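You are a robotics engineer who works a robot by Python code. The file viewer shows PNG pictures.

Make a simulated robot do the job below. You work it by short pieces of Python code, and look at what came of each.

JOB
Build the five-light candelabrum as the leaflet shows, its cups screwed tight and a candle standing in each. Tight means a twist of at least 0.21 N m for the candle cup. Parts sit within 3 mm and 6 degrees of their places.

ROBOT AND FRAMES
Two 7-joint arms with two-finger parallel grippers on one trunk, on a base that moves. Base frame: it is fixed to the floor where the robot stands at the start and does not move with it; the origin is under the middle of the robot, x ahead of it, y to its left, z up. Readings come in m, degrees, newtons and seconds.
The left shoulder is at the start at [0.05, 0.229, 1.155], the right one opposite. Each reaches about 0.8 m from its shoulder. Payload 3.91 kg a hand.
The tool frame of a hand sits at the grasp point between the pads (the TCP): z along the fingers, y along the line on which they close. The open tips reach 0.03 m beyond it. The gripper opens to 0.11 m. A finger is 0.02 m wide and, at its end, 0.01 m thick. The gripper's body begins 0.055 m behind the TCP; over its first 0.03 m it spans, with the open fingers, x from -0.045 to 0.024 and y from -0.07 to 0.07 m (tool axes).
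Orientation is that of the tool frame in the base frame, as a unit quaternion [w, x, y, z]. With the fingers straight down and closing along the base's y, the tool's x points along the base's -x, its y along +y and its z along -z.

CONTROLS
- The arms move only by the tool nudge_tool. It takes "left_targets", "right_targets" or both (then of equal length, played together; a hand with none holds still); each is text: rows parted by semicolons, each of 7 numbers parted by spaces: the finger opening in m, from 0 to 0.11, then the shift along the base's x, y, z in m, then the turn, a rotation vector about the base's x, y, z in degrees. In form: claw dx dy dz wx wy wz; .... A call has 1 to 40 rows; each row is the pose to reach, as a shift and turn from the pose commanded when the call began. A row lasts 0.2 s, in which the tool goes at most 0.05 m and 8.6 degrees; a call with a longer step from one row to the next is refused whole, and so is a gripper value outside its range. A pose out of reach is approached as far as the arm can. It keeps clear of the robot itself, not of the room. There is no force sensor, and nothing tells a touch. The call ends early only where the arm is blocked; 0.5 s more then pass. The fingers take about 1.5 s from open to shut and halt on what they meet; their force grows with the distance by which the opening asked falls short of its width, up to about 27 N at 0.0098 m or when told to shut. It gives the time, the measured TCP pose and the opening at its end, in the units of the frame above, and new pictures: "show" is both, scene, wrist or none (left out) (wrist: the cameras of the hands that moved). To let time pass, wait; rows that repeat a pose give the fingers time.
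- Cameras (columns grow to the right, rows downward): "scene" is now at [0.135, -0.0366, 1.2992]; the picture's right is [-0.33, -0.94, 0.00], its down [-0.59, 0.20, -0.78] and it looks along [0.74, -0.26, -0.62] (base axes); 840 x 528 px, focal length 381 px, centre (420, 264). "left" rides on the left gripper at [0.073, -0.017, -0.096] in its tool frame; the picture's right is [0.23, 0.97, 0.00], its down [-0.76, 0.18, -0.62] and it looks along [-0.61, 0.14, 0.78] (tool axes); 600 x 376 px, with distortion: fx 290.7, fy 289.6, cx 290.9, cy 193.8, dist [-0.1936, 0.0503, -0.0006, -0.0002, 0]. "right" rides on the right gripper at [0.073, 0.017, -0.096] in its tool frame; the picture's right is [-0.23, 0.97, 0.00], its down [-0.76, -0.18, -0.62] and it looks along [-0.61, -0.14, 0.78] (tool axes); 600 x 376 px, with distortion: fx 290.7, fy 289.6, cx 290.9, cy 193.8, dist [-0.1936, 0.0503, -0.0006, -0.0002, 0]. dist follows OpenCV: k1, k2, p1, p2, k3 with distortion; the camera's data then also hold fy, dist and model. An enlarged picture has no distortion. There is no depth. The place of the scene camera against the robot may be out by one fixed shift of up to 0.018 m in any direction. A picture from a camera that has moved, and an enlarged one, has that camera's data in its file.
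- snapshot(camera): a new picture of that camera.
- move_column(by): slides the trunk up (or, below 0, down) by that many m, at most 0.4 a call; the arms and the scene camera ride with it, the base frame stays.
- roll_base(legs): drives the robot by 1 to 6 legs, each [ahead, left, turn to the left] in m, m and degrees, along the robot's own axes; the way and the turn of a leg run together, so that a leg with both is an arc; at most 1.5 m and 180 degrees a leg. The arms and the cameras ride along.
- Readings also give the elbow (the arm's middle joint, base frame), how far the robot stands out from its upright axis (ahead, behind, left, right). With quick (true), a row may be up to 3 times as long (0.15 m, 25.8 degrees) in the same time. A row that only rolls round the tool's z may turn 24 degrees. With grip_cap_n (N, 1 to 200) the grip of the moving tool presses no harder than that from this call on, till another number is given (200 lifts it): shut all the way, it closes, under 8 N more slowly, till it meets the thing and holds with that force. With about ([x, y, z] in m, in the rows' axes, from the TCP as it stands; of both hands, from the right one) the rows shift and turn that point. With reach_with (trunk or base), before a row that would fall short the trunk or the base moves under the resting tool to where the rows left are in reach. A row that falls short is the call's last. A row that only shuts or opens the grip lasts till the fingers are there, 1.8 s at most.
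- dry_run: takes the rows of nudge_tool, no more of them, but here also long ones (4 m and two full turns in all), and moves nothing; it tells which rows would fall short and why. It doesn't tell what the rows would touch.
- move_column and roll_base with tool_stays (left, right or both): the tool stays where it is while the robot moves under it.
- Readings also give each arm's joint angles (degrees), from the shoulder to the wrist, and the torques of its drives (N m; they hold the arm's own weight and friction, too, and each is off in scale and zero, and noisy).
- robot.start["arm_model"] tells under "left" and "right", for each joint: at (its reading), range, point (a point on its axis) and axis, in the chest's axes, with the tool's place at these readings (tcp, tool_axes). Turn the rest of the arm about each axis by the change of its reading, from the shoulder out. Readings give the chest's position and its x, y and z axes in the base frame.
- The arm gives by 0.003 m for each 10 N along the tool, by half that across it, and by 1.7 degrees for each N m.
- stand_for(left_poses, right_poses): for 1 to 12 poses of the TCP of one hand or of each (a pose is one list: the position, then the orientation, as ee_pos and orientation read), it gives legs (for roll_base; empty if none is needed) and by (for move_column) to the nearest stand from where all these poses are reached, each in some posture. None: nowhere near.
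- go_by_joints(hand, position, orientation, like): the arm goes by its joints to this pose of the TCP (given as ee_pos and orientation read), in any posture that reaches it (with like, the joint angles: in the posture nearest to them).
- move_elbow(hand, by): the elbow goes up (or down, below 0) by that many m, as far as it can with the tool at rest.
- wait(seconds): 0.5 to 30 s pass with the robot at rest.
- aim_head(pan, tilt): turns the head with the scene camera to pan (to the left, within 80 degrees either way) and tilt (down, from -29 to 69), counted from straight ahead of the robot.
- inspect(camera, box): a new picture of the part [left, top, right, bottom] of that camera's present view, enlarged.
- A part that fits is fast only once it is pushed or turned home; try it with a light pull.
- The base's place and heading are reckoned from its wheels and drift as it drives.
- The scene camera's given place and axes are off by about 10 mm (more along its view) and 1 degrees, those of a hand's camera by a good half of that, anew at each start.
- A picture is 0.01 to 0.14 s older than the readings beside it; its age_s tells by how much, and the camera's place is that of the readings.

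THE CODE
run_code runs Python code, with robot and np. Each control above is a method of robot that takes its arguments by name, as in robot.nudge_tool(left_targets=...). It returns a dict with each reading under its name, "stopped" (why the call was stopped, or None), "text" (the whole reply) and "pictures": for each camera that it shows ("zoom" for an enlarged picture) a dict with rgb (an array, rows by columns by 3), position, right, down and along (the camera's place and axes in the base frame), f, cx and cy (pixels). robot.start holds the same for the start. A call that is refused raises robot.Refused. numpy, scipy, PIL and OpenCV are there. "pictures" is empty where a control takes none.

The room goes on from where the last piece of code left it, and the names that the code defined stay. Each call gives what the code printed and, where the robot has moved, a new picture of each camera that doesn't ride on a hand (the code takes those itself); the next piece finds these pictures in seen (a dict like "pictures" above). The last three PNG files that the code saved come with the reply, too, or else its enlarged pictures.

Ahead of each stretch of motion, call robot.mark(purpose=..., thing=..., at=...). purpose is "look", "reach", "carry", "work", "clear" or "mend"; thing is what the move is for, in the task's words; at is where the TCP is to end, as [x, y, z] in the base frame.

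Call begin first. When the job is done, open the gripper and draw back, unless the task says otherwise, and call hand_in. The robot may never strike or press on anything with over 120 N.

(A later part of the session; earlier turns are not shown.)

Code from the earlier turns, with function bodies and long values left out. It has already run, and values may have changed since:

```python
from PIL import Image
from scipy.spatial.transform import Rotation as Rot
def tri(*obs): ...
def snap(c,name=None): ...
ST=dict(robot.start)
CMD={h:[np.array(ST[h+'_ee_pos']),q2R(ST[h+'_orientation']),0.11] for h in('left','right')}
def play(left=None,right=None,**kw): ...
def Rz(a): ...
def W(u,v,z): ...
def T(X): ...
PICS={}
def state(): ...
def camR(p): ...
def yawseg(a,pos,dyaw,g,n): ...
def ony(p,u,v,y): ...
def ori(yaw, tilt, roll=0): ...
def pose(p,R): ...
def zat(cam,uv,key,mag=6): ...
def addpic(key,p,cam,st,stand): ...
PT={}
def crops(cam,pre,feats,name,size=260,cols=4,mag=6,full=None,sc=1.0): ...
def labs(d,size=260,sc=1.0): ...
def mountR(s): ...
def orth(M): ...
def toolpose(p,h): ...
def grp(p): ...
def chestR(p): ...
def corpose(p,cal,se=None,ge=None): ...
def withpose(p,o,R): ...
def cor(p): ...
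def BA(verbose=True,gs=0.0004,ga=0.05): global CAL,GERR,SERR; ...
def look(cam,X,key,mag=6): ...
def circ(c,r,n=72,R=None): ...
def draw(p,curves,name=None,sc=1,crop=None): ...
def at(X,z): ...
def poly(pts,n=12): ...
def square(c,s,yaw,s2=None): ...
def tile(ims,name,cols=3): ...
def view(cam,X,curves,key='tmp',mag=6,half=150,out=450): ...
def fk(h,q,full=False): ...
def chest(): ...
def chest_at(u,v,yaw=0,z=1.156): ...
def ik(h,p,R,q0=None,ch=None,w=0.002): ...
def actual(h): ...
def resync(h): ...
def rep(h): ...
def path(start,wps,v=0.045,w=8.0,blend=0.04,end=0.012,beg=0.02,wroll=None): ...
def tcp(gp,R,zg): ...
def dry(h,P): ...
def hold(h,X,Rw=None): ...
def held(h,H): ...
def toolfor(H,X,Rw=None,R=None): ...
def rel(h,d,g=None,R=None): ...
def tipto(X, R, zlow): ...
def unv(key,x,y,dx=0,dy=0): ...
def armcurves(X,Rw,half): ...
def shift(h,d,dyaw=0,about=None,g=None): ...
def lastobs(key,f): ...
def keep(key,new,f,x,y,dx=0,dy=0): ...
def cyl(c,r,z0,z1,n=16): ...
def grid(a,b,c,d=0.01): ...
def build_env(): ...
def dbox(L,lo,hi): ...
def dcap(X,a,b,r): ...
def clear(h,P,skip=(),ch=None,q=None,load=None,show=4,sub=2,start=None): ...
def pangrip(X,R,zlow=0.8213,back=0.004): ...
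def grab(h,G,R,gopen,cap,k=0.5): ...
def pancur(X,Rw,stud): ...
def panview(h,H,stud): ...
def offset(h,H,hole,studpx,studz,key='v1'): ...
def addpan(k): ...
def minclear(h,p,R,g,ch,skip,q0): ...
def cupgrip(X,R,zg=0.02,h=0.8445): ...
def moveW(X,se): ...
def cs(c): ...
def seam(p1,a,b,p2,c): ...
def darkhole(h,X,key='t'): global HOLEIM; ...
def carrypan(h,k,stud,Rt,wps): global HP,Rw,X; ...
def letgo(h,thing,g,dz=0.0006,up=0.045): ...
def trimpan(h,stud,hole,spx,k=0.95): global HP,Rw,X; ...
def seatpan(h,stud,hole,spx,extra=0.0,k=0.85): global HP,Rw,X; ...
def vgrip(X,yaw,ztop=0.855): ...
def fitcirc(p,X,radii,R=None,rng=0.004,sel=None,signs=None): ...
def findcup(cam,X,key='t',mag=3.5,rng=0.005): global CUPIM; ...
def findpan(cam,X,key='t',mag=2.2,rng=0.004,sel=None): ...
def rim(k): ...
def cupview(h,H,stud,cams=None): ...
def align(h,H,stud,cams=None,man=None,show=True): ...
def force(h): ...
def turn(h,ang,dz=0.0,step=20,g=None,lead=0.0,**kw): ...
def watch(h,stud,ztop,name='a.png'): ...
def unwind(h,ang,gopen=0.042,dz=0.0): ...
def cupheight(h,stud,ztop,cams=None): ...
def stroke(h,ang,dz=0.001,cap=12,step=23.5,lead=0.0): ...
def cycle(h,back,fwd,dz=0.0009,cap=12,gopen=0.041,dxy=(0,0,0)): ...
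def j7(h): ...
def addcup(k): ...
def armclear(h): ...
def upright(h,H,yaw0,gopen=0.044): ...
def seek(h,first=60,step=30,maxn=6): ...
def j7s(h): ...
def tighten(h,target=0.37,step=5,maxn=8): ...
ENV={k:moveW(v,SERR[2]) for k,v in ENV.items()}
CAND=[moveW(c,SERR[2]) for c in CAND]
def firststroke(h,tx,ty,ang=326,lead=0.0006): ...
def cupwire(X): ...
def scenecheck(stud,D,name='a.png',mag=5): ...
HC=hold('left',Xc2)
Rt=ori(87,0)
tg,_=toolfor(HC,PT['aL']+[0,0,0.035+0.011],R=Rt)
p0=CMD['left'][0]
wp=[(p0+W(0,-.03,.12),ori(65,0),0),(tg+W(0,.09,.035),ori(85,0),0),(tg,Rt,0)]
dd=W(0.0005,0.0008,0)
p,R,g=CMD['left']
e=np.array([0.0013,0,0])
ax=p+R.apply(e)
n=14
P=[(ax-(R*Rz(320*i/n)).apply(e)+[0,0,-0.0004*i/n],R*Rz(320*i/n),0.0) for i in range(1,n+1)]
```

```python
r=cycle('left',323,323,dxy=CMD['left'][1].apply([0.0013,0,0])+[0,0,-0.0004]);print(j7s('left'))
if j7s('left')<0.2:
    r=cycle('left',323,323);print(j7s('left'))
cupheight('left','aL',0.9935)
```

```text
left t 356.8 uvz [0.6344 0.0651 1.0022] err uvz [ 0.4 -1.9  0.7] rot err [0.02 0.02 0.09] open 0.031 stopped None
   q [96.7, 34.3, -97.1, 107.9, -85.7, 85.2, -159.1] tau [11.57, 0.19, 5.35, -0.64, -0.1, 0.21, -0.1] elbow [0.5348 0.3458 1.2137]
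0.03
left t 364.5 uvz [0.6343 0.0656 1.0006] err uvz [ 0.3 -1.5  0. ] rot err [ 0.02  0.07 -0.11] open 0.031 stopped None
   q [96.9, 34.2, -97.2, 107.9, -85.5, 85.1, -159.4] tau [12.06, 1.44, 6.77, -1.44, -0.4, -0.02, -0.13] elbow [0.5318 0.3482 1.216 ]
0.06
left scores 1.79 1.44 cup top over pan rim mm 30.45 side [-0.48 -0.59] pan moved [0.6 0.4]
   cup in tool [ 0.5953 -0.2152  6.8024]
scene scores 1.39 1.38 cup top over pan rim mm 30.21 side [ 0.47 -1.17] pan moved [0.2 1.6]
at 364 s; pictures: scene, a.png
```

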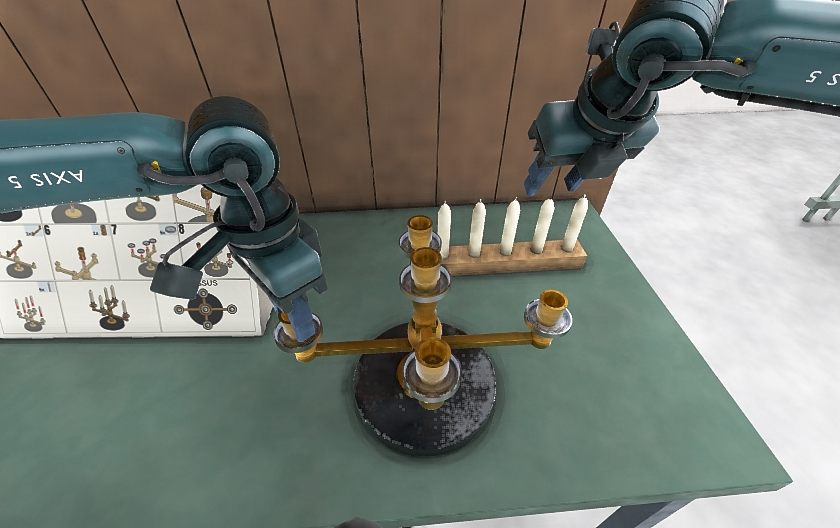

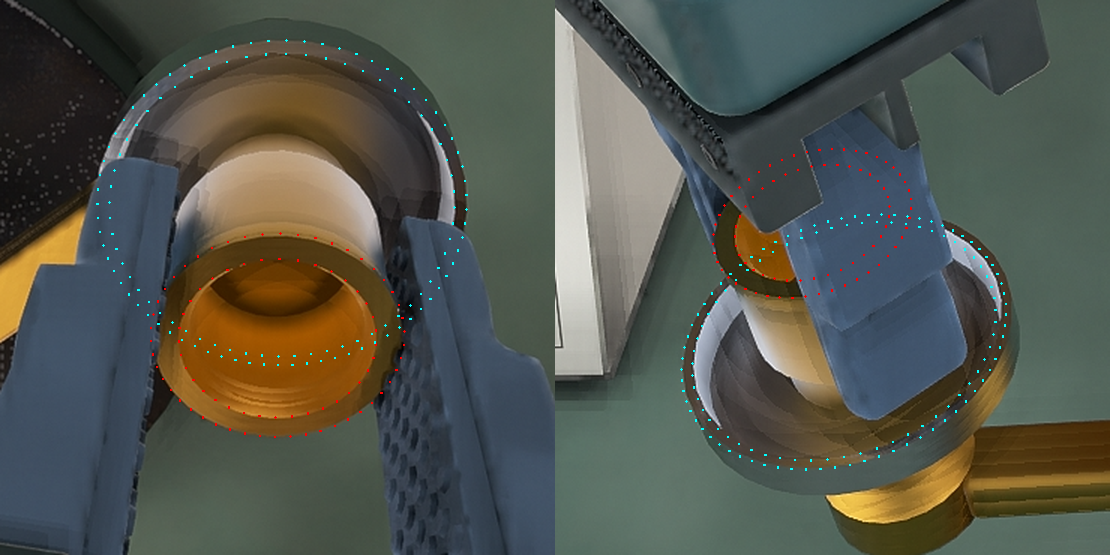

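```python
r=cycle('left',240,100,dz=0.0003);print(j7s('left'))
ok=seek('left');print(ok,j7s('left'))
if ok: print(tighten('left',target=0.39,step=7))
cupheight('left','aL',0.993)
```

```text
left t 369.8 uvz [0.6347 0.0661 1.0015] err uvz [ 0.7 -1.   1.3] rot err [-0.08  0.2  -0.13] open 0.0304 stopped None
   q [99.0, 33.9, -100.5, 107.8, -84.4, 82.5, -19.6] tau [11.85, 2.0, 5.17, -0.87, -0.19, 0.35, -0.12] elbow [0.53   0.3432 1.229 ]
0.04999999999999999
left t 370.8 uvz [0.6349 0.0663 1.0024] err uvz [ 0.9 -0.7  2.3] rot err [-0.29  0.05  0.13] open 0.0294 stopped None
   q [97.8, 34.3, -99.0, 107.9, -85.2, 83.5, -49.4] tau [11.95, 0.16, 6.15, -0.52, 0.04, 0.08, -0.3] elbow [0.5293 0.3472 1.2259]
True 0.22999999999999998
left t 371.5 uvz [0.634  0.0673 1.002 ] err uvz [0.1 0.3 1.9] rot err [-0.24  0.14  0.47] open 0.0294 stopped None
   q [97.5, 34.3, -98.7, 107.9, -85.3, 83.7, -56.2] tau [10.6, -0.73, 4.99, 0.31, 0.25, 0.22, -0.54] elbow [0.5301 0.3472 1.2234]
   twist 0.47
True
left scores 1.93 1.47 cup top over pan rim mm 29.64 side [ 0.17 -0.08] pan moved [-0.3  1. ]
   cup in tool [0.4697 0.2474 9.0418]
scene scores 1.41 1.41 cup top over pan rim mm 33.4 side [ 0.59 -1.49] pan moved [-6.3 -1.8]
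at 372 s; pictures: scene, a.png
```

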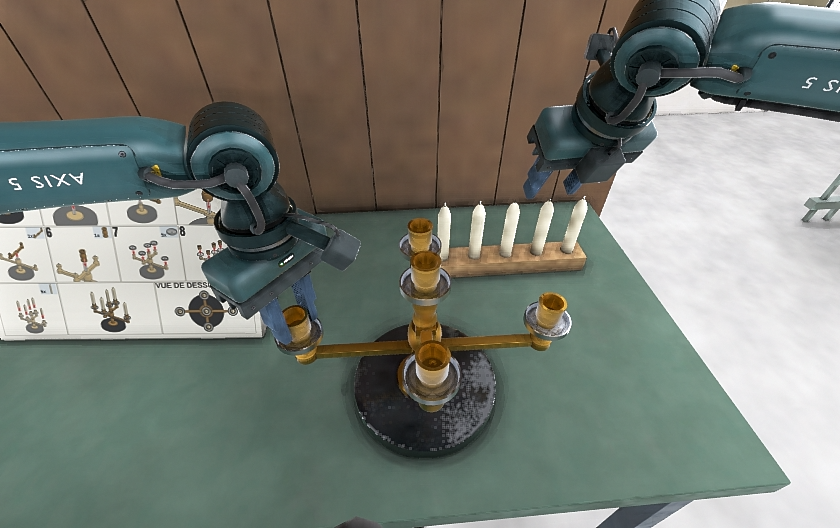

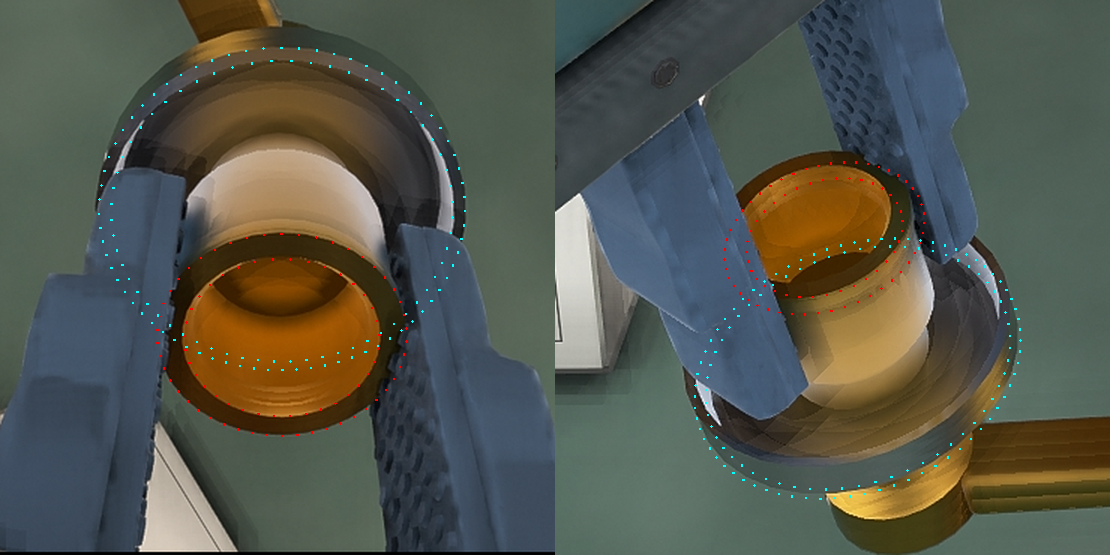

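```python
print(ENV.keys())
print({h:(T(CMD[h][0]),CMD[h][2]) for h in CMD})
```

```text
dict_keys(['stem', 'bars', 'aL', 'aR', 'aN', 'aF', 'cand0', 'cand1', 'cand2', 'cand3', 'cand4', 'rack', 'leaflet', 'wall', 'pan_aN', 'pan_aL', 'pan_aF', 'pan_aR', 'pan_stem', 'cup_aR', 'cup_aF', 'cup_stem', 'cup_aN'])
{'left': (array([0.634 , 0.067 , 1.0002]), 0.0), 'right': (array([ 0.74, -0.26,  1.09]), 0.045)}
at 372 s; pictures: none, as the robot has not moved
```

```python
ims=[]
for c in ('scene','right','left'):
    p=snap(c,c+'.png')
print([T(c) for c in CAND] if isinstance(CAND,list) else {k:T(c) for k,c in CAND.items()})
print(ST['right_joint angles'],ST['left_joint angles'])
```

```text
[array([ 0.8758, -0.1418,  0.85  ]), array([ 0.8756, -0.2035,  0.85  ]), array([ 0.8755, -0.2652,  0.85  ]), array([ 0.8753, -0.3269,  0.85  ]), array([ 0.8751, -0.3886,  0.85  ])]
[107.7, 51.1, -100.5, 106.1, -100.2, 72.1, 51.8] [97.5, 34.3, -98.7, 107.9, -85.3, 83.7, -56.2]
at 372 s; pictures: scene.png, right.png, left.png
```

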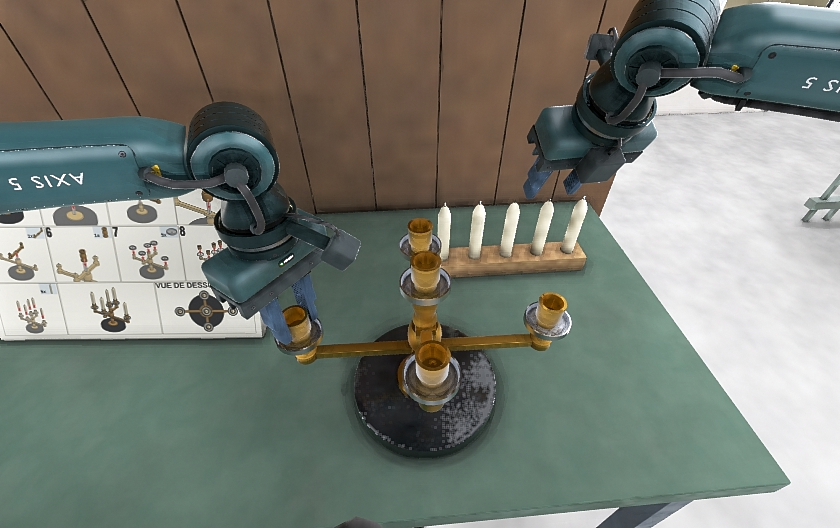

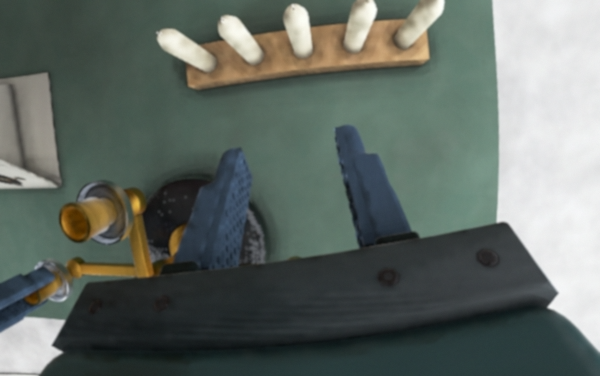

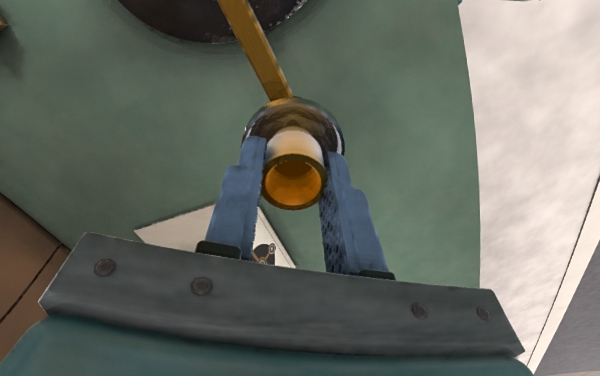

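```python
def candcurves(c,z0=0.85,z1=0.94,zt=0.968,r=0.01025):
    return [circ(at(c,z0),r,24),circ(at(c,z1),r,24),np.array([at(c,z0),at(c,zt)])]
ims=[]
for cam,mag in(('right',4),('scene',6)):
    for i in (0,2,4):
        ims.append(view(cam,at(CAND[i],0.90),candcurves(CAND[i]),key=f'c{cam}{i}',mag=mag,half=200,out=500))
tile(ims,'t.png',3)
```

```text
at 372 s; pictures: t.png
```

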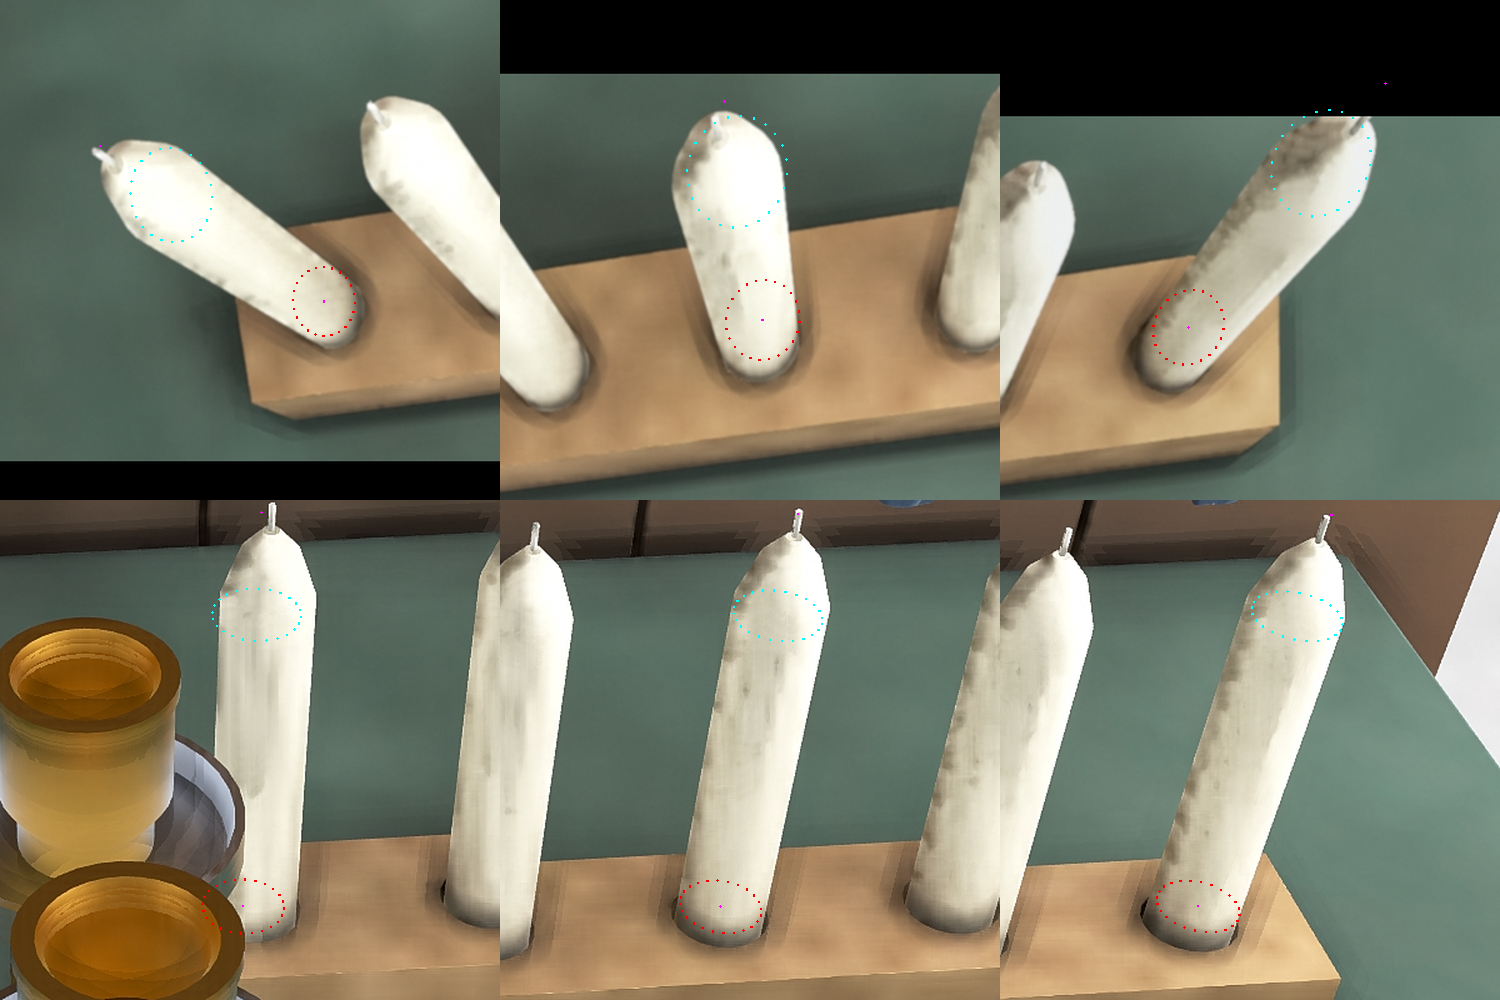

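```python
ims=[]
for cam,mag,half in(('right',5,100),('scene',6,75)):
    for i in range(5):
        ims.append(view(cam,at(CAND[i],0.962),[],key=f'w{cam}{i}',mag=mag,half=half,out=300))
for cam,mag,half in(('right',5,100),('scene',6,75)):
    for i in range(5):
        ims.append(view(cam,at(CAND[i],0.85),[],key=f'b{cam}{i}',mag=mag,half=half,out=300))
tile(ims,'t.png',5)
```

```text
at 372 s; pictures: t.png
```

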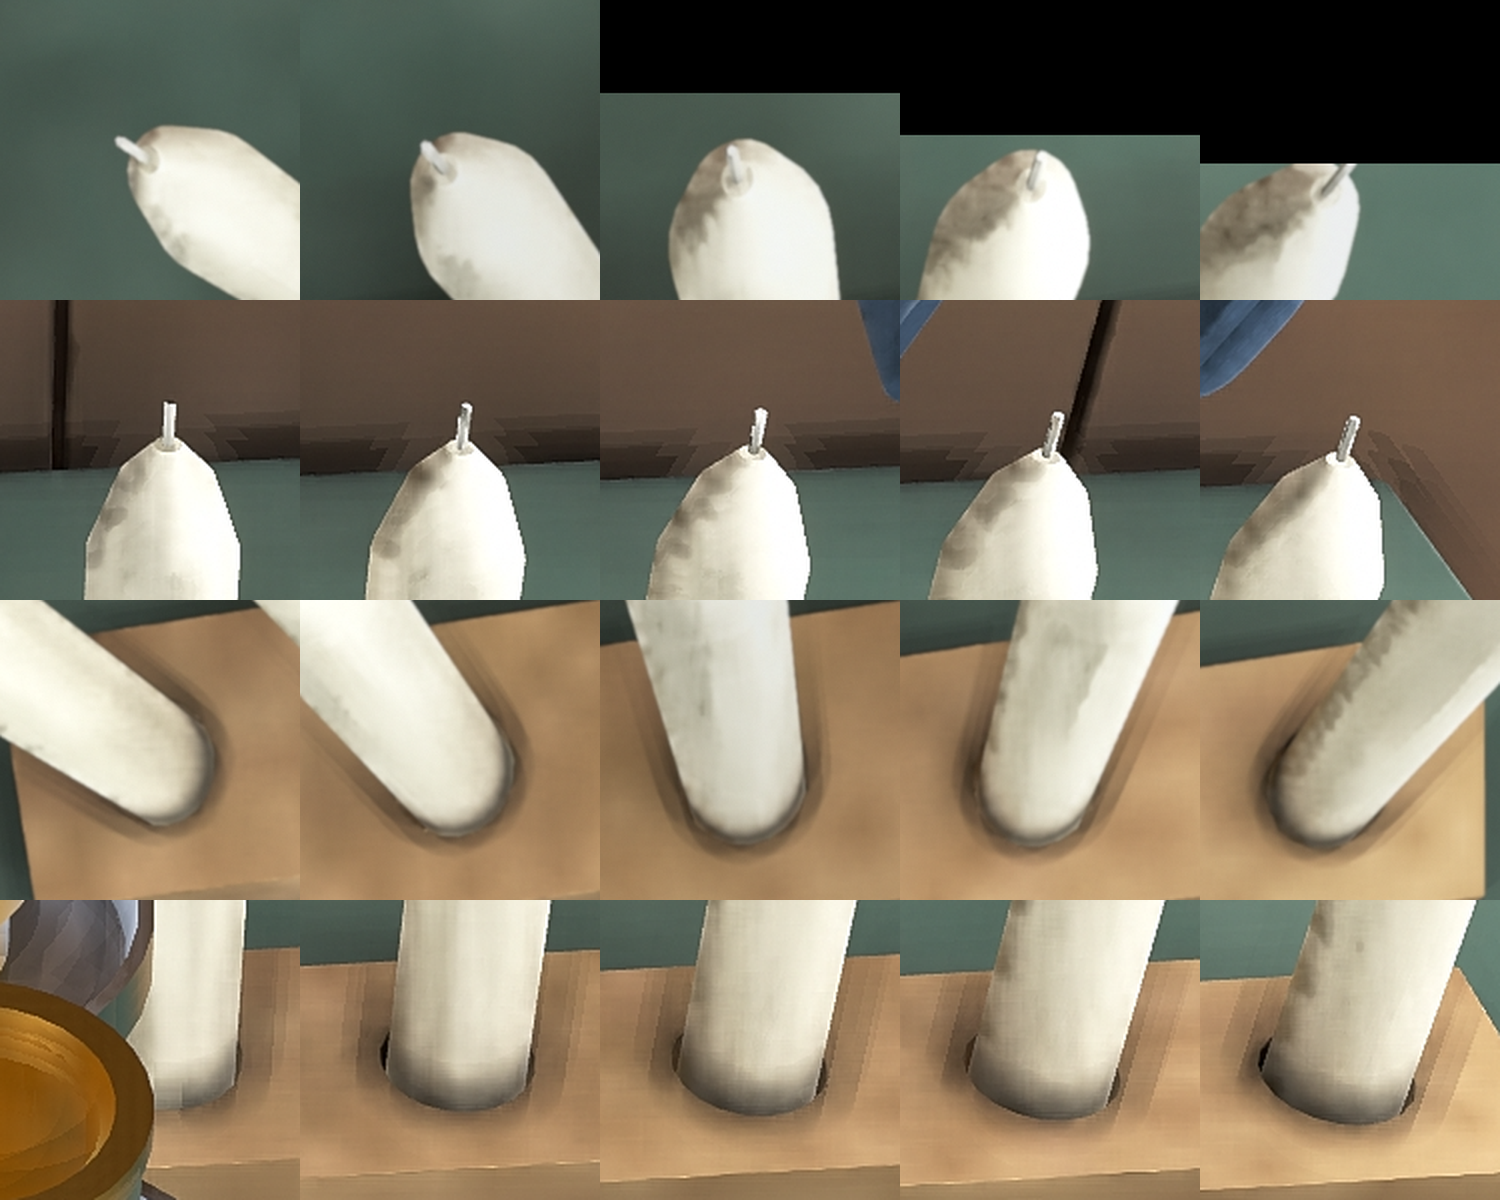

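```python
wr=[(144,157),(442,168),(737,181),(1033,184),(1328,191)]
ws=[(168,447),(463,450),(755,453),(1048,456),(1343,459)]
TIP=[]
for i in range(5):
    a=unv(f'wright{i}',*wr[i],dx=300*i);b=unv(f'wscene{i}',*ws[i],dx=300*i,dy=300)
    X,e=tri((cor(PICS[f'wright{i}']),*a),(cor(PICS[f'wscene{i}']),*b));TIP.append(X);print(T(X),e)
```

```text
[ 0.8729 -0.1431  0.9654] [0.0008, 0.0008]
[ 0.8718 -0.2033  0.9652] [0.0007, 0.0007]
[ 0.8706 -0.2634  0.9654] [0.0003, 0.0003]
[ 0.8704 -0.3239  0.9646] [0.0001, 0.0001]
[ 0.8694 -0.3843  0.9647] [0.0001, 0.0001]
at 372 s; pictures: none, as the robot has not moved
```

```python
for i in range(5): CAND[i]=at(TIP[i],0.85)
X=at(PT['aL'],0.993)
Y=findcup('left',X,mag=4)
print(T(Y))
im1=view('left',Y,[],key='in',mag=6,half=185,out=740)
im2=view('left',Y,[circ(Y,.016,48),circ(Y,.0125,48),circ(Y-[0,0,.003],.0113,48),circ(Y-[0,0,.018],.0113,48),circ(Y-[0,0,.022],.0113,48)],key='in',mag=6,half=185,out=740)
tile([im1,im2],'t.png',2)
p=cor(PICS['wscene0']);d=(TIP[0]-p['position'])@p['along'];print('dia',155/2/p['f']*d)
```

```text
cup left score 2.44 moved [-0.0595  0.6675  0.    ]
[0.6336 0.0668 0.993 ]
dia 0.021690780206420388
at 372 s; pictures: t.png
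```

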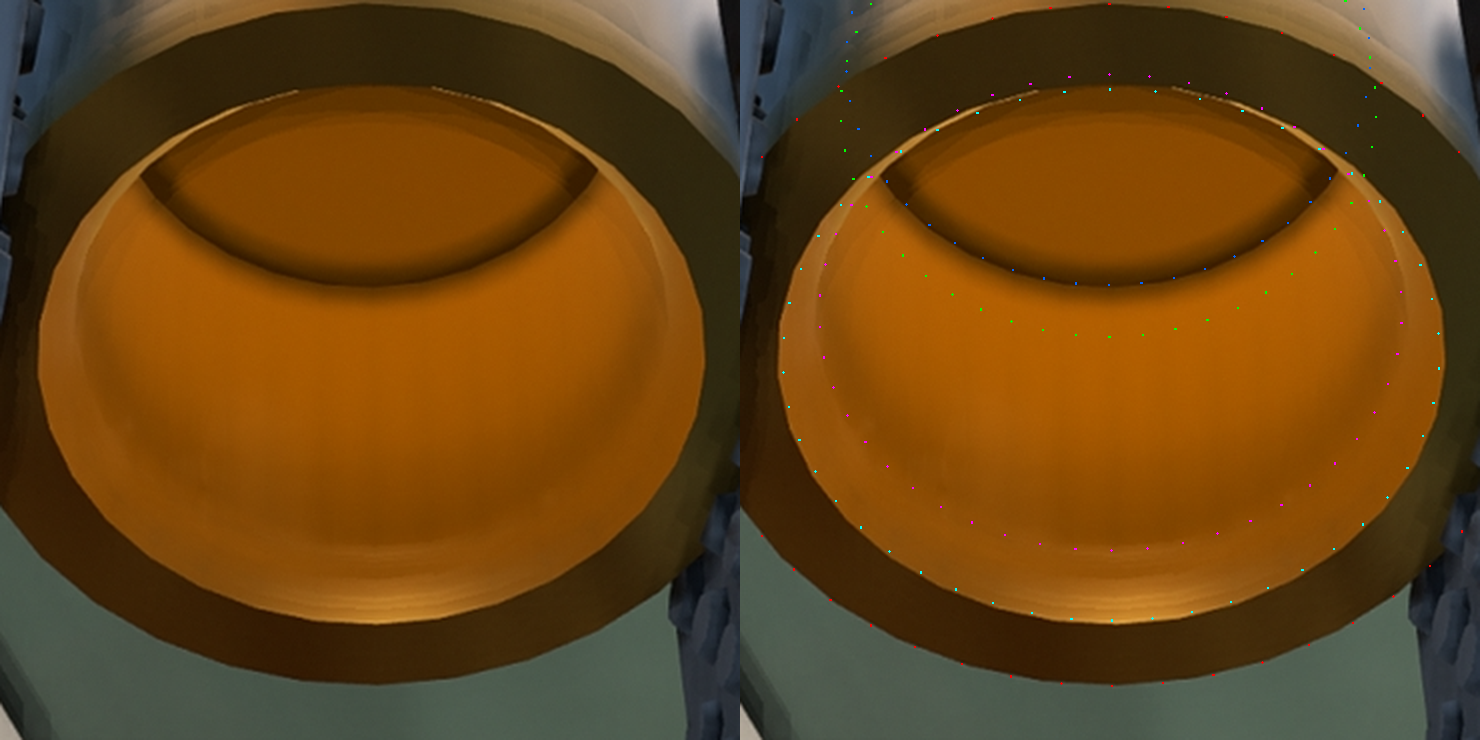

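```python
addcup('aL')
def candcloud(b): return np.concatenate([cyl(b,.011,b[2],b[2]+.122),cyl(b,.004,b[2]+.122,b[2]+.147)])
for i in range(5): ENV[f'cand{i}']=candcloud(at(CAND[i],0.825))
TOP={'aL':0.993,'aR':0.9926,'aN':1.041,'aF':1.0406,'stem':1.068}
ENV0=dict(ENV)
for tilt in (30,40,50):
    print('--- tilt',tilt)
    for i in (0,2,4):
        for yaw in (0,20):
            R=ori(yaw,tilt);G=tcp(at(CAND[i],0.92),R,0.01)
            print(i,yaw,end=' ');clear('right',[(G,R,0.04)],skip=(f'cand{i}',),show=3)
```

```text
--- tilt 30
0 0 clear: [(('cand1', 'finger'), 13, 0), (('cand1', 'body'), 17, 0), (('cup_aF', 'wrist'), 23, 0)] q end [  87.   17. -105.   65. -112.   56.   58.]
0 20 clear: [(('cand1', 'body'), 7, 0), (('cand1', 'finger'), 9, 0), (('pan_aF', 'body'), 20, 0)] q end [  86.   21. -102.   65. -103.   49.   30.]
2 0 clear: [(('cand1', 'finger'), 13, 0), (('cand3', 'finger'), 13, 0), (('cand3', 'body'), 18, 0)] q end [  88.   33. -105.   71. -109.   51.   48.]
2 20 clear: [(('cand3', 'body'), 8, 0), (('cand3', 'finger'), 10, 0), (('cand1', 'finger'), 12, 0)] q end [  85.   36. -101.   68.  -97.   47.   16.]
4 0 clear: [(('cand3', 'finger'), 13, 0), (('cand3', 'body'), 18, 0)] q end [  87.   44. -103.   66. -100.   47.   28.]
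4 20 clear: [(('cand3', 'finger'), 12, 0), (('cand3', 'body'), 33, 0)] q end [ 82.  45. -94.  60. -87.  48.  -7.]
--- tilt 40
0 0 clear: [(('cup_aF', 'wrist'), -1, 0), (('cup_aF', 'fore'), 9, 0), (('pan_aF', 'wrist'), 11, 0)] q end [  86.   20. -105.   73. -129.   53.   71.]
0 20 clear: [(('cand1', 'body'), 9, 0), (('cand1', 'finger'), 9, 0), (('pan_aF', 'body'), 9, 0)] q end [  85.   26. -104.   73. -117.   40.   44.]
2 0 clear: [(('cand1', 'finger'), 13, 0), (('cand3', 'finger'), 13, 0), (('cand3', 'body'), 23, 0)] q end [  86.   37. -105.   79. -126.   46.   62.]
2 20 clear: [(('cand3', 'body'), 9, 0), (('cand3', 'finger'), 10, 0), (('cand1', 'finger'), 13, 0)] q end [  85.   40. -104.   76. -106.   34.   26.]
4 0 clear: [(('cand3', 'finger'), 13, 0), (('cand3', 'body'), 24, 0)] q end [  86.   48. -106.   74. -114.   37.   42.]
4 20 clear: [(('cand3', 'finger'), 13, 0)] q end [ 79.  50. -95.  68. -88.  35.  -5.]
--- tilt 50
0 0 clear: [(('cup_aF', 'wrist'), -14, 0), (('pan_aF', 'wrist'), -8, 0), (('cup_aF', 'fore'), -4, 0)] q end [  81.   23. -103.   79. -148.   53.   83.]
0 20 clear: [(('cand1', 'finger'), 9, 0), (('pan_aF', 'body'), 11, 0), (('cand1', 'body'), 12, 0)] q end [  80.   30. -100.   79. -139.   35.   58.]
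2 0 clear: [(('cand1', 'finger'), 13, 0), (('cand3', 'finger'), 13, 0), (('cand3', 'body'), 31, 0)] q end [  80.   40. -101.   84. -147.   45.   74.]
2 20 clear: [(('cand3', 'finger'), 10, 0), (('cand3', 'body'), 13, 0), (('cand1', 'finger'), 13, 0)] q end [  82.   44. -103.   81. -125.   25.   41.]
4 0 clear: [(('cand3', 'finger'), 13, 0), (('cand3', 'body'), 32, 0)] q end [  80.   52. -102.   80. -137.   31.   59.]
4 20 clear: [(('cand3', 'finger'), 14, 0)] q end [ 76.  54. -95.  72. -89.  22.  -4.]
at 372 s; pictures: none, as the robot has not moved
```

```python
for tilt in (30,40,50):
    print('--- tilt',tilt)
    ENV.clear();ENV.update(ENV0)
    for k,yaws in (('aL',(30,60,80)),('aF',(20,50,80)),('stem',(0,30,60)),('aN',(20,45,70,90)),('aR',(0,30))):
        b=at(PT[k],TOP[k]-0.022)
        for yaw in yaws:
            R=ori(yaw,tilt);G=tcp(b+[0,0,0.095],R,0.01)
            print(k,yaw,end=' ');clear('right',[(G,R,0.04)],show=2,skip=('cup_'+k,))
        ENV['c_'+k]=candcloud(b)
ENV.clear();ENV.update(ENV0)
```

```text
--- tilt 30
aL 30 clear: [] q end [ 105.    6.  -95.  104. -105.   72.   72.]
aL 60 clear: [] q end [101.  13. -93. 103. -95.  61.  34.]
aL 80 clear: [] q end [ 96.  15. -88.  98. -86.  63.   4.]
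aF 20 clear: [] q end [109.  29. -96. 103. -97.  72.  57.]
aF 50 clear: [] q end [104.  34. -90.  99. -86.  67.  17.]
aF 80 clear: [] q end [ 96.  32. -81.  88. -73.  75. -24.]
stem 0 clear: [] q end [119.  25. -94. 118. -93.  86.  92.]
stem 30 clear: [] q end [115.  35. -91. 121. -91.  74.  58.]
stem 60 clear: [] q end [108.  40. -86. 116. -80.  69.  18.]
aN 20 clear: [] q end [119.  30. -91. 138. -93.  80.  90.]
aN 45 clear: [] q end [114.  40. -89. 138. -90.  70.  58.]
aN 70 clear: [(('c_stem', 'body'), 35, 0)] q end [107.  45. -85. 134. -80.  65.  22.]
aN 90 clear: [(('c_stem', 'body'), 19, 0)] q end [100.  45. -80. 128. -71.  69.  -6.]
aR 0 clear: [] q end [ 110.   57. -100.  135. -107.   80.   79.]
aR 30 clear: [] q end [108.  67. -99. 132. -98.  66.  38.]
--- tilt 40
aL 30 clear: [] q end [ 103.    8.  -95.  111. -119.   72.   81.]
aL 60 clear: [] q end [ 100.   18.  -94.  110. -107.   52.   40.]
aL 80 clear: [] q end [ 93.  20. -88. 104. -89.  52.   4.]
aF 20 clear: [] q end [ 108.   33.  -96.  111. -110.   68.   65.]
aF 50 clear: [] q end [102.  40. -91. 106. -92.  56.  20.]
aF 80 clear: [] q end [ 91.  37. -77.  92. -72.  67. -27.]
stem 0 clear: [] q end [ 118.   25.  -94.  124. -105.   88.   99.]
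stem 30 clear: [] q end [ 113.   39.  -91.  128. -103.   70.   65.]
stem 60 clear: [] q end [106.  46. -86. 122. -85.  58.  19.]
aN 20 IK short 0 (array([ 117.,   29.,  -90.,  143., -105.,   83.,   98.]), 4.2, 0.5, array([ 0.507, -0.403,  1.317]))
clear: [] q end [ 117.   29.  -90.  143. -105.   83.   98.]
aN 45 IK short 0 (array([ 113.,   43.,  -90.,  143., -102.,   64.,   63.]), 5.7, 0.7, array([ 0.476, -0.467,  1.285]))
clear: [] q end [ 113.   43.  -90.  143. -102.   64.   63.]
aN 70 clear: [] q end [105.  52. -87. 139. -86.  55.  21.]
aN 90 clear: [(('c_stem', 'body'), 22, 0)] q end [ 95.  51. -79. 131. -70.  60. -11.]
aR 0 clear: [] q end [ 106.   59. -100.  141. -122.   81.   85.]
aR 30 clear: [] q end [ 106.   73. -101.  138. -108.   57.   41.]
--- tilt 50
aL 30 clear: [] q end [  98.   10.  -95.  117. -136.   75.   87.]
aL 60 clear: [] q end [  95.   22.  -94.  116. -122.   46.   48.]
aL 80 clear: [(('cup_stem', 'box'), 33, 0)] q end [ 90.  25. -89. 108. -93.  41.   4.]
aF 20 clear: [] q end [ 104.   35.  -95.  118. -126.   66.   73.]
aF 50 clear: [] q end [ 101.   44.  -93.  112. -100.   44.   24.]
aF 80 clear: [] q end [ 84.  41. -73.  95. -69.  60. -31.]
stem 0 clear: [] q end [ 114.   24.  -94.  130. -117.   94.  105.]
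stem 30 clear: [] q end [ 109.   42.  -91.  135. -118.   68.   72.]
stem 60 clear: [] q end [104.  52. -88. 127. -92.  47.  21.]
aN 20 IK short 0 (array([ 117.,   25.,  -93.,  143., -115.,   85.,  103.]), 26.3, 2.9, array([ 0.515, -0.383,  1.323]))
clear: [] q end [ 117.   25.  -93.  143. -115.   85.  103.]
aN 45 IK short 0 (array([ 118.,   45.,  -99.,  143., -112.,   54.,   67.]), 28.7, 3.1, array([ 0.463, -0.473,  1.299]))
clear: [] q end [ 118.   45.  -99.  143. -112.   54.   67.]
aN 70 clear: [] q end [103.  58. -90. 143. -93.  43.  21.]
aN 90 clear: [(('c_stem', 'body'), 27, 0)] q end [ 89.  56. -77. 133. -68.  51. -18.]
aR 0 IK short 0 (array([ 106.,   59., -106.,  143., -136.,   80.,   91.]), 12.0, 1.0, array([ 0.427, -0.523,  1.236]))
clear: [] q end [ 106.   59. -106.  143. -136.   80.   91.]
aR 30 clear: [] q end [ 103.   78. -102.  142. -122.   48.   46.]
at 372 s; pictures: none, as the robot has not moved
```

```python
ZG=0.01;GZ=0.92
R0=ori(0,30)
def pickpose(i): return tcp(at(CAND[i],GZ),R0,ZG)
G=pickpose(0);pre=G-R0.apply([0,0,0.07])+[0,0,0.02]
PR=path(CMD['right'],[(pre,R0,0.042),(G,R0,0.042)],blend=0.04,end=0.008)
clear('right',PR,show=6);print(len(PR),dry('right',PR))
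s=(CMD['left'][0],CMD['left'][1],0.05)
RL=CMD['left'][1]
PL=path(s,[(s[0]+[0,0,0.07],RL,0.05),(W(0.52,0.32,1.09),RL,0.05)],blend=0.04)
clear('left',PL,start=s,show=5);print(len(PL),dry('left',PL))
```

```text
clear: [(('cand0', 'finger'), 10, 6), (('cand1', 'finger'), 12, 7), (('cand1', 'body'), 17, 8), (('cand0', 'body'), 18, 8), (('pan_aF', 'box'), 23, 6), (('cup_aF', 'wrist'), 23, 8)] q end [  88.   17. -105.   65. -111.   56.   58.]
9 every row is in reach
clear: [(('cup_aL', 'finger'), 9, 0), (('pan_aL', 'finger'), 16, 0), (('aL', 'finger'), 24, 0)] q end [110.  87. -90. 129. -77. 104. -86.]
11 every row is in reach
at 372 s; pictures: scene
```

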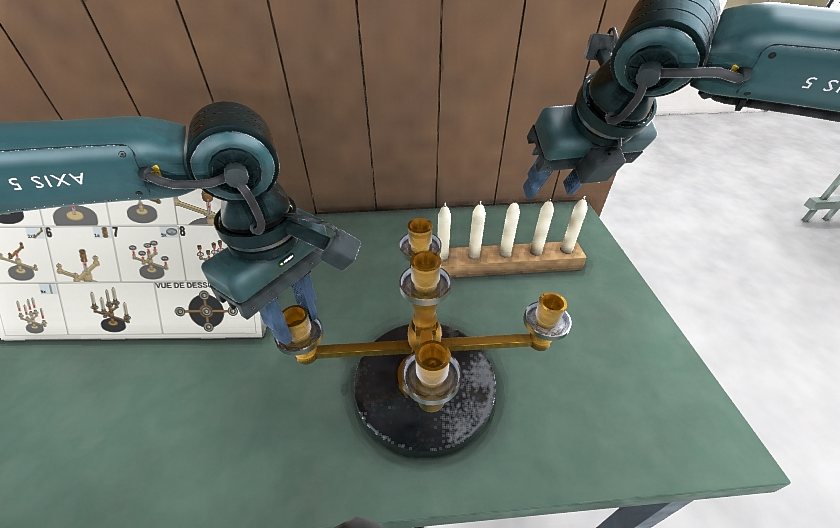

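```python
letgo('left','candle cup',0.05,dz=0)
PL=path(CMD['left'],[(CMD['left'][0]+[0,0,0.07],RL,0.05),(W(0.54,0.32,1.08),RL,0.05)],blend=0.04)
robot.mark(purpose='reach',thing='candle',at=list(map(float,G)))
play(left=PL,right=PR)
a,Ra=actual('right')
print('candle in tool',Ra.inv().apply(at(CAND[0],GZ)-a))
def candmodel(b,ax=np.array([0,0,1.])):
    Rr=Rot.align_vectors([ax],[[0,0,1]])[0]
    return [circ(b,.011,36,Rr),circ(b+ax*.025,.011,36,Rr),circ(b+ax*.12,.011,36,Rr),circ(b+ax*.14,.002,12,Rr)]
p=snap('right','right.png')
```

```text
left t 372.3 uvz [0.6335 0.0679 1.0003] err uvz [-0.4  0.9  0.1] rot err [-0.19  0.04 -0.12] open 0.0501 stopped None
   q [97.4, 34.4, -98.8, 108.1, -85.4, 83.6, -56.6] tau [12.06, 0.84, 6.3, -0.5, 0.03, -0.04, -0.11] elbow [0.5309 0.3461 1.2214]
left t 374.7 uvz [0.5387 0.319  1.0806] err uvz [-1.2 -1.   0.6] rot err [-0.27 -0.05 -0.31] open 0.0501 stopped None
   q [109.1, 85.8, -92.7, 125.9, -78.8, 102.3, -88.4] tau [5.8, -4.09, 5.34, -0.85, 0.03, 0.04, 0.0] elbow [0.3097 0.5025 1.2049]
right t 374.7 uvz [ 0.8675 -0.1429  0.9303] err uvz [-0.4  0.2  1.7] rot err [-0.08 -0.1   0.16] open 0.0424 stopped None
   q [87.5, 16.8, -105.2, 64.4, -111.3, 55.9, 57.7] tau [15.81, -0.21, 4.86, -0.23, -0.42, -0.34, 0.07] elbow [ 0.5605 -0.3392  1.1729]
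candle in tool [-0.0005  0.0002  0.0116]
at 375 s; pictures: scene, right.png
```

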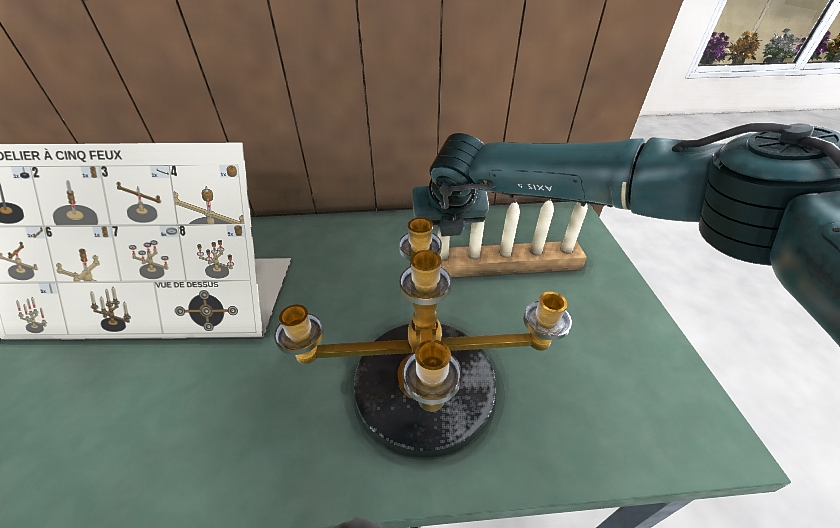

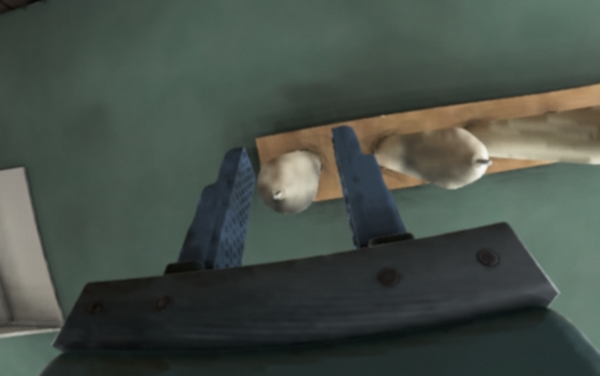

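```python
def candmodel(b,ax=np.array([0,0,1.])):
    Rr=Rot.align_vectors([ax],[[0,0,1]])[0].as_matrix()
    return [circ(b,.011,36,Rr),circ(b+ax*.025,.011,36,Rr),circ(b+ax*.12,.011,36,Rr),circ(b+ax*.14,.002,12,Rr)]
im=view('right',at(CAND[0],0.92),candmodel(at(CAND[0],0.825)),key='g',mag=3.5,half=185,out=740)
z=robot.inspect(camera='scene',box=[0,270,140,345])['pictures']['zoom']['rgb']
tile([im,Image.fromarray(z)],'t.png',2)
```

```text
at 375 s; pictures: t.png
```

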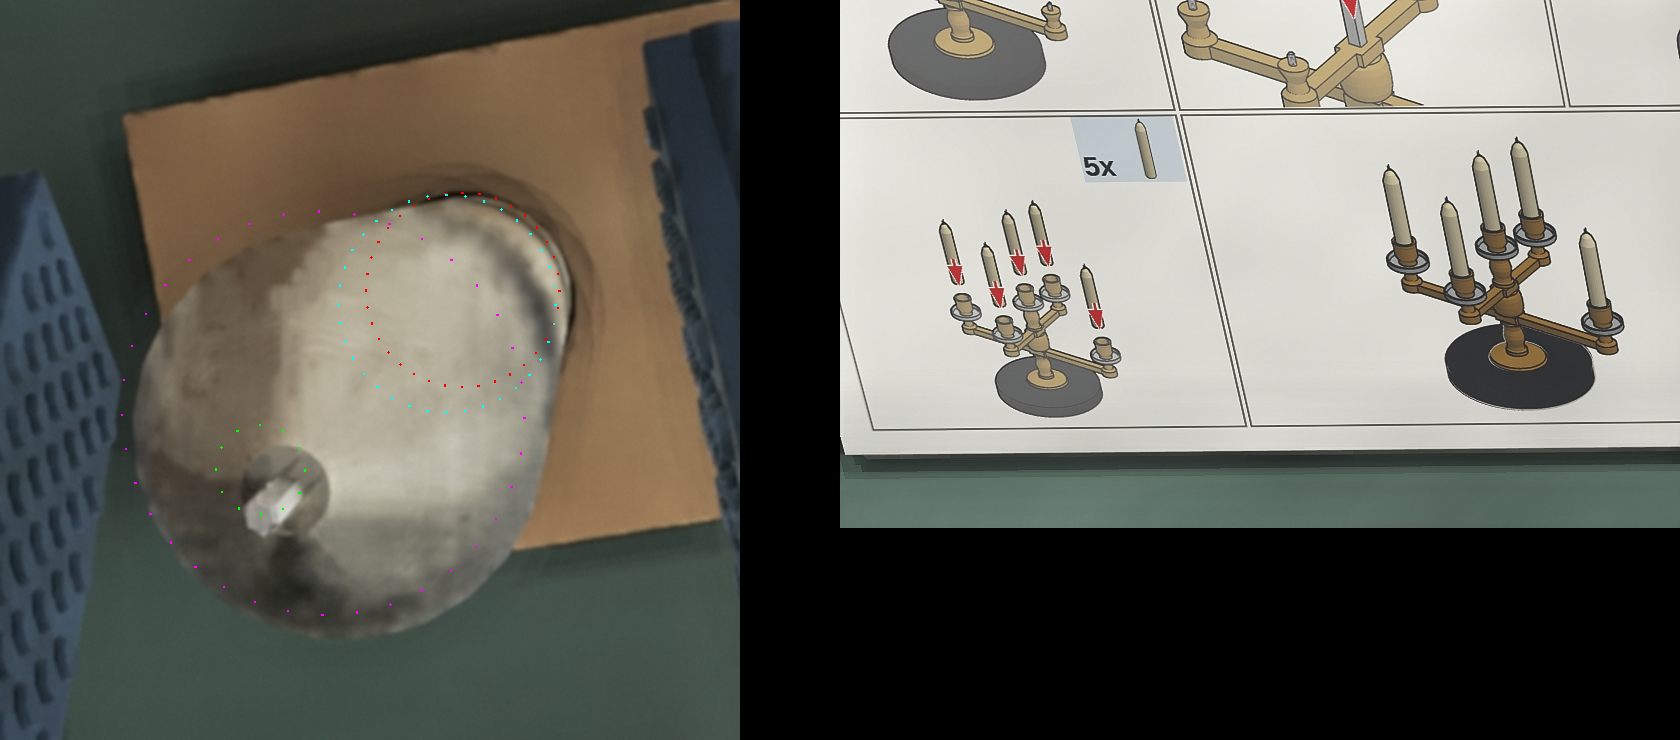

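```python
play(right=[rel('right',W(-0.0004,-0.0008,0)-W(0,0,0),0.0)],grip_cap_n=12)
PT['aL']=at(W(0.6336,0.0664,0),PT['aL'][2])
def carryplan(i,k,yaw,via,zlift,above=0.012,H=None):
    R=CMD['right'][1];p0=CMD['right'][0]
    Hb=R.inv().apply(at(CAND[i],0.825)-p0) if H is None else H
    Rk=ori(yaw,30);b=at(PT[k],TOP[k]+above)
    wps=[(p0+[0,0,zlift-0.825],R,0.0)]
    for (u,v,z,y) in via:
        Rv=ori(y,30);wps.append((W(u,v,z)-Rv.apply(Hb),Rv,0.0))
    wps.append((b-Rk.apply(Hb),Rk,0.0))
    P=path(CMD['right'],wps,blend=0.035,beg=0.012,end=0.008)
    ax=R.inv().apply([0,0,1.])
    Pc=[(p,r,0.022) for p,r,g in P]
    clear('right',Pc,skip=(f'cand{i}','rack'),load=(Hb+ax*0.005,Hb+ax*0.135,0.011),show=6,start=(p0,R,0.022))
    print(len(P),dry('right',P),[np.round(T(p+r.apply(Hb)),3).tolist() for p,r,g in P[:5]])
    return P,Hb
P,Hb=carryplan(0,'aL',50,[(0.79,0.01,1.03,25),(0.645,0.066,1.03,50)],1.0)
im=view('right',at(CAND[0],0.92),candmodel(at(CAND[0],0.825)),key='g',mag=3.5,half=185,out=740);im.save('t.png')
```

```text
right t 376.5 uvz [ 0.8676 -0.1445  0.9297] err uvz [ 0.1 -0.6  1.1] rot err [-0.15 -0.    0.07] open 0.0215 stopped None
   q [87.5, 17.0, -105.2, 64.7, -111.4, 55.9, 57.8] tau [15.63, -0.32, 5.08, -0.68, -0.34, -0.35, -0.02] elbow [ 0.5588 -0.3442  1.1706]
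clear: [(('cup_aL', 'load'), 6, 15), (('cand1', 'finger'), 21, 0), (('cand1', 'body'), 23, 0), (('cup_aF', 'wrist'), 28, 0), (('pan_aF', 'box'), 31, 0), (('aL', 'load'), 34, 15)] q end [105.  11. -90. 103. -95.  68.  45.]
16 every row is in reach [[0.873, -0.143, 0.837], [0.873, -0.143, 0.857], [0.873, -0.143, 0.891], [0.873, -0.143, 0.936], [0.873, -0.143, 0.98]]
at 376 s; pictures: scene, t.png
```

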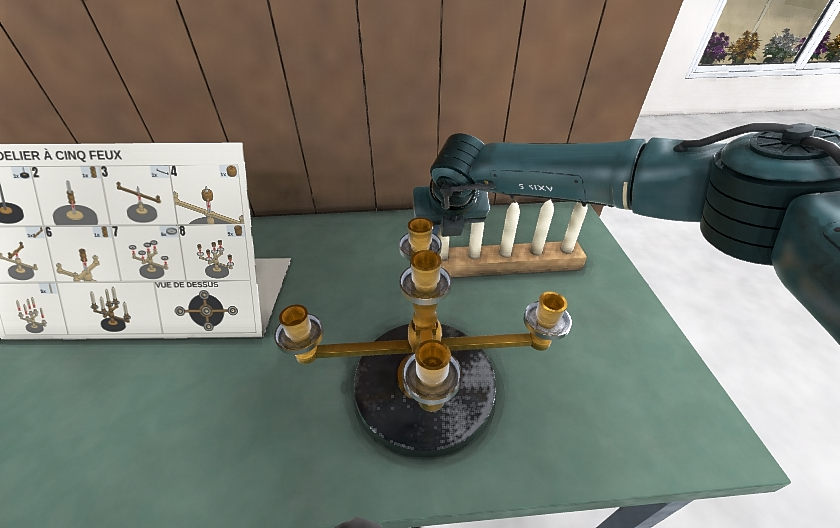

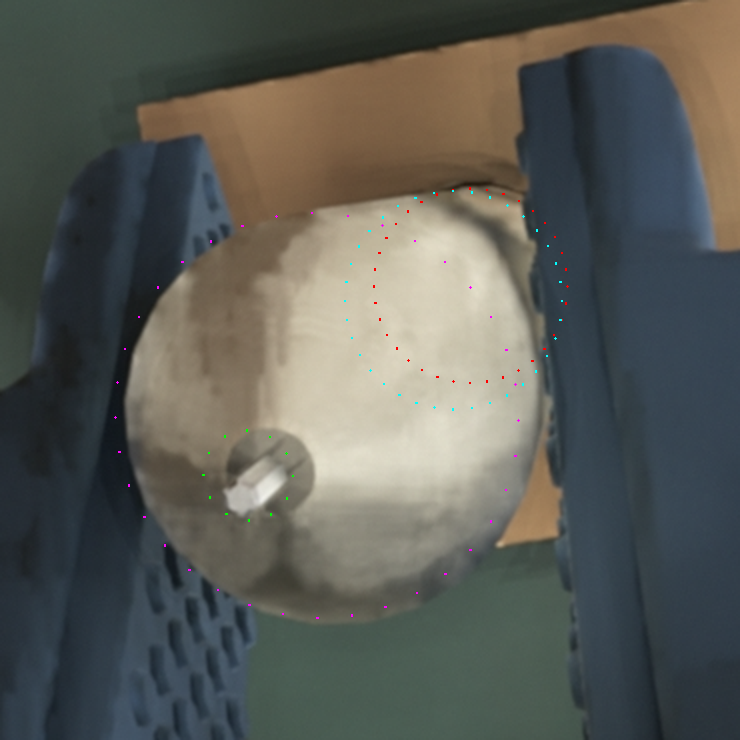

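```python
H=hold('right',at(CAND[0],0.825)+W(-0.0002,-0.0005,0)-W(0,0,0))
robot.mark(purpose='carry',thing='candle',at=list(map(float,P[-1][0]-[0,0,0.034])))
play(right=P)
def alignview(k,H,name='t.png'):
    b,Rb=held('right',H);ax=Rb.apply([0,0,1]);C=at(PT[k],TOP[k])
    print('candle foot',T(b),'axis',T(ax)-T(np.zeros(3)),'cup',T(C))
    cv=candmodel(b,ax);cc=[circ(C,.016,48),circ(C,.0125,36)]
    ims=[view('right',C,[cv[0]]+cc+cv[2:],key='ar',mag=4,half=185,out=740),view('scene',(C+b)/2,[cv[0]]+cc+cv[1:],key='as',mag=6,half=185,out=740)]
    tile(ims,name,2)
alignview('aL',H)
```

```text
right t 380.2 uvz [0.6317 0.0624 1.1083] err uvz [ 1.   0.7 -0.4] rot err [-0.    0.33  0.12] open 0.0215 stopped None
   q [105.8, 11.5, -90.1, 102.6, -94.5, 67.2, 44.5] tau [11.94, 0.65, 5.93, -1.38, -0.37, -0.43, 0.06] elbow [ 0.5543 -0.3136  1.2678]
candle foot [0.6334 0.0671 1.0036] axis [ 0.0078 -0.0016  1.    ] cup [0.6336 0.0664 0.993 ]
at 380 s; pictures: scene, t.png
```

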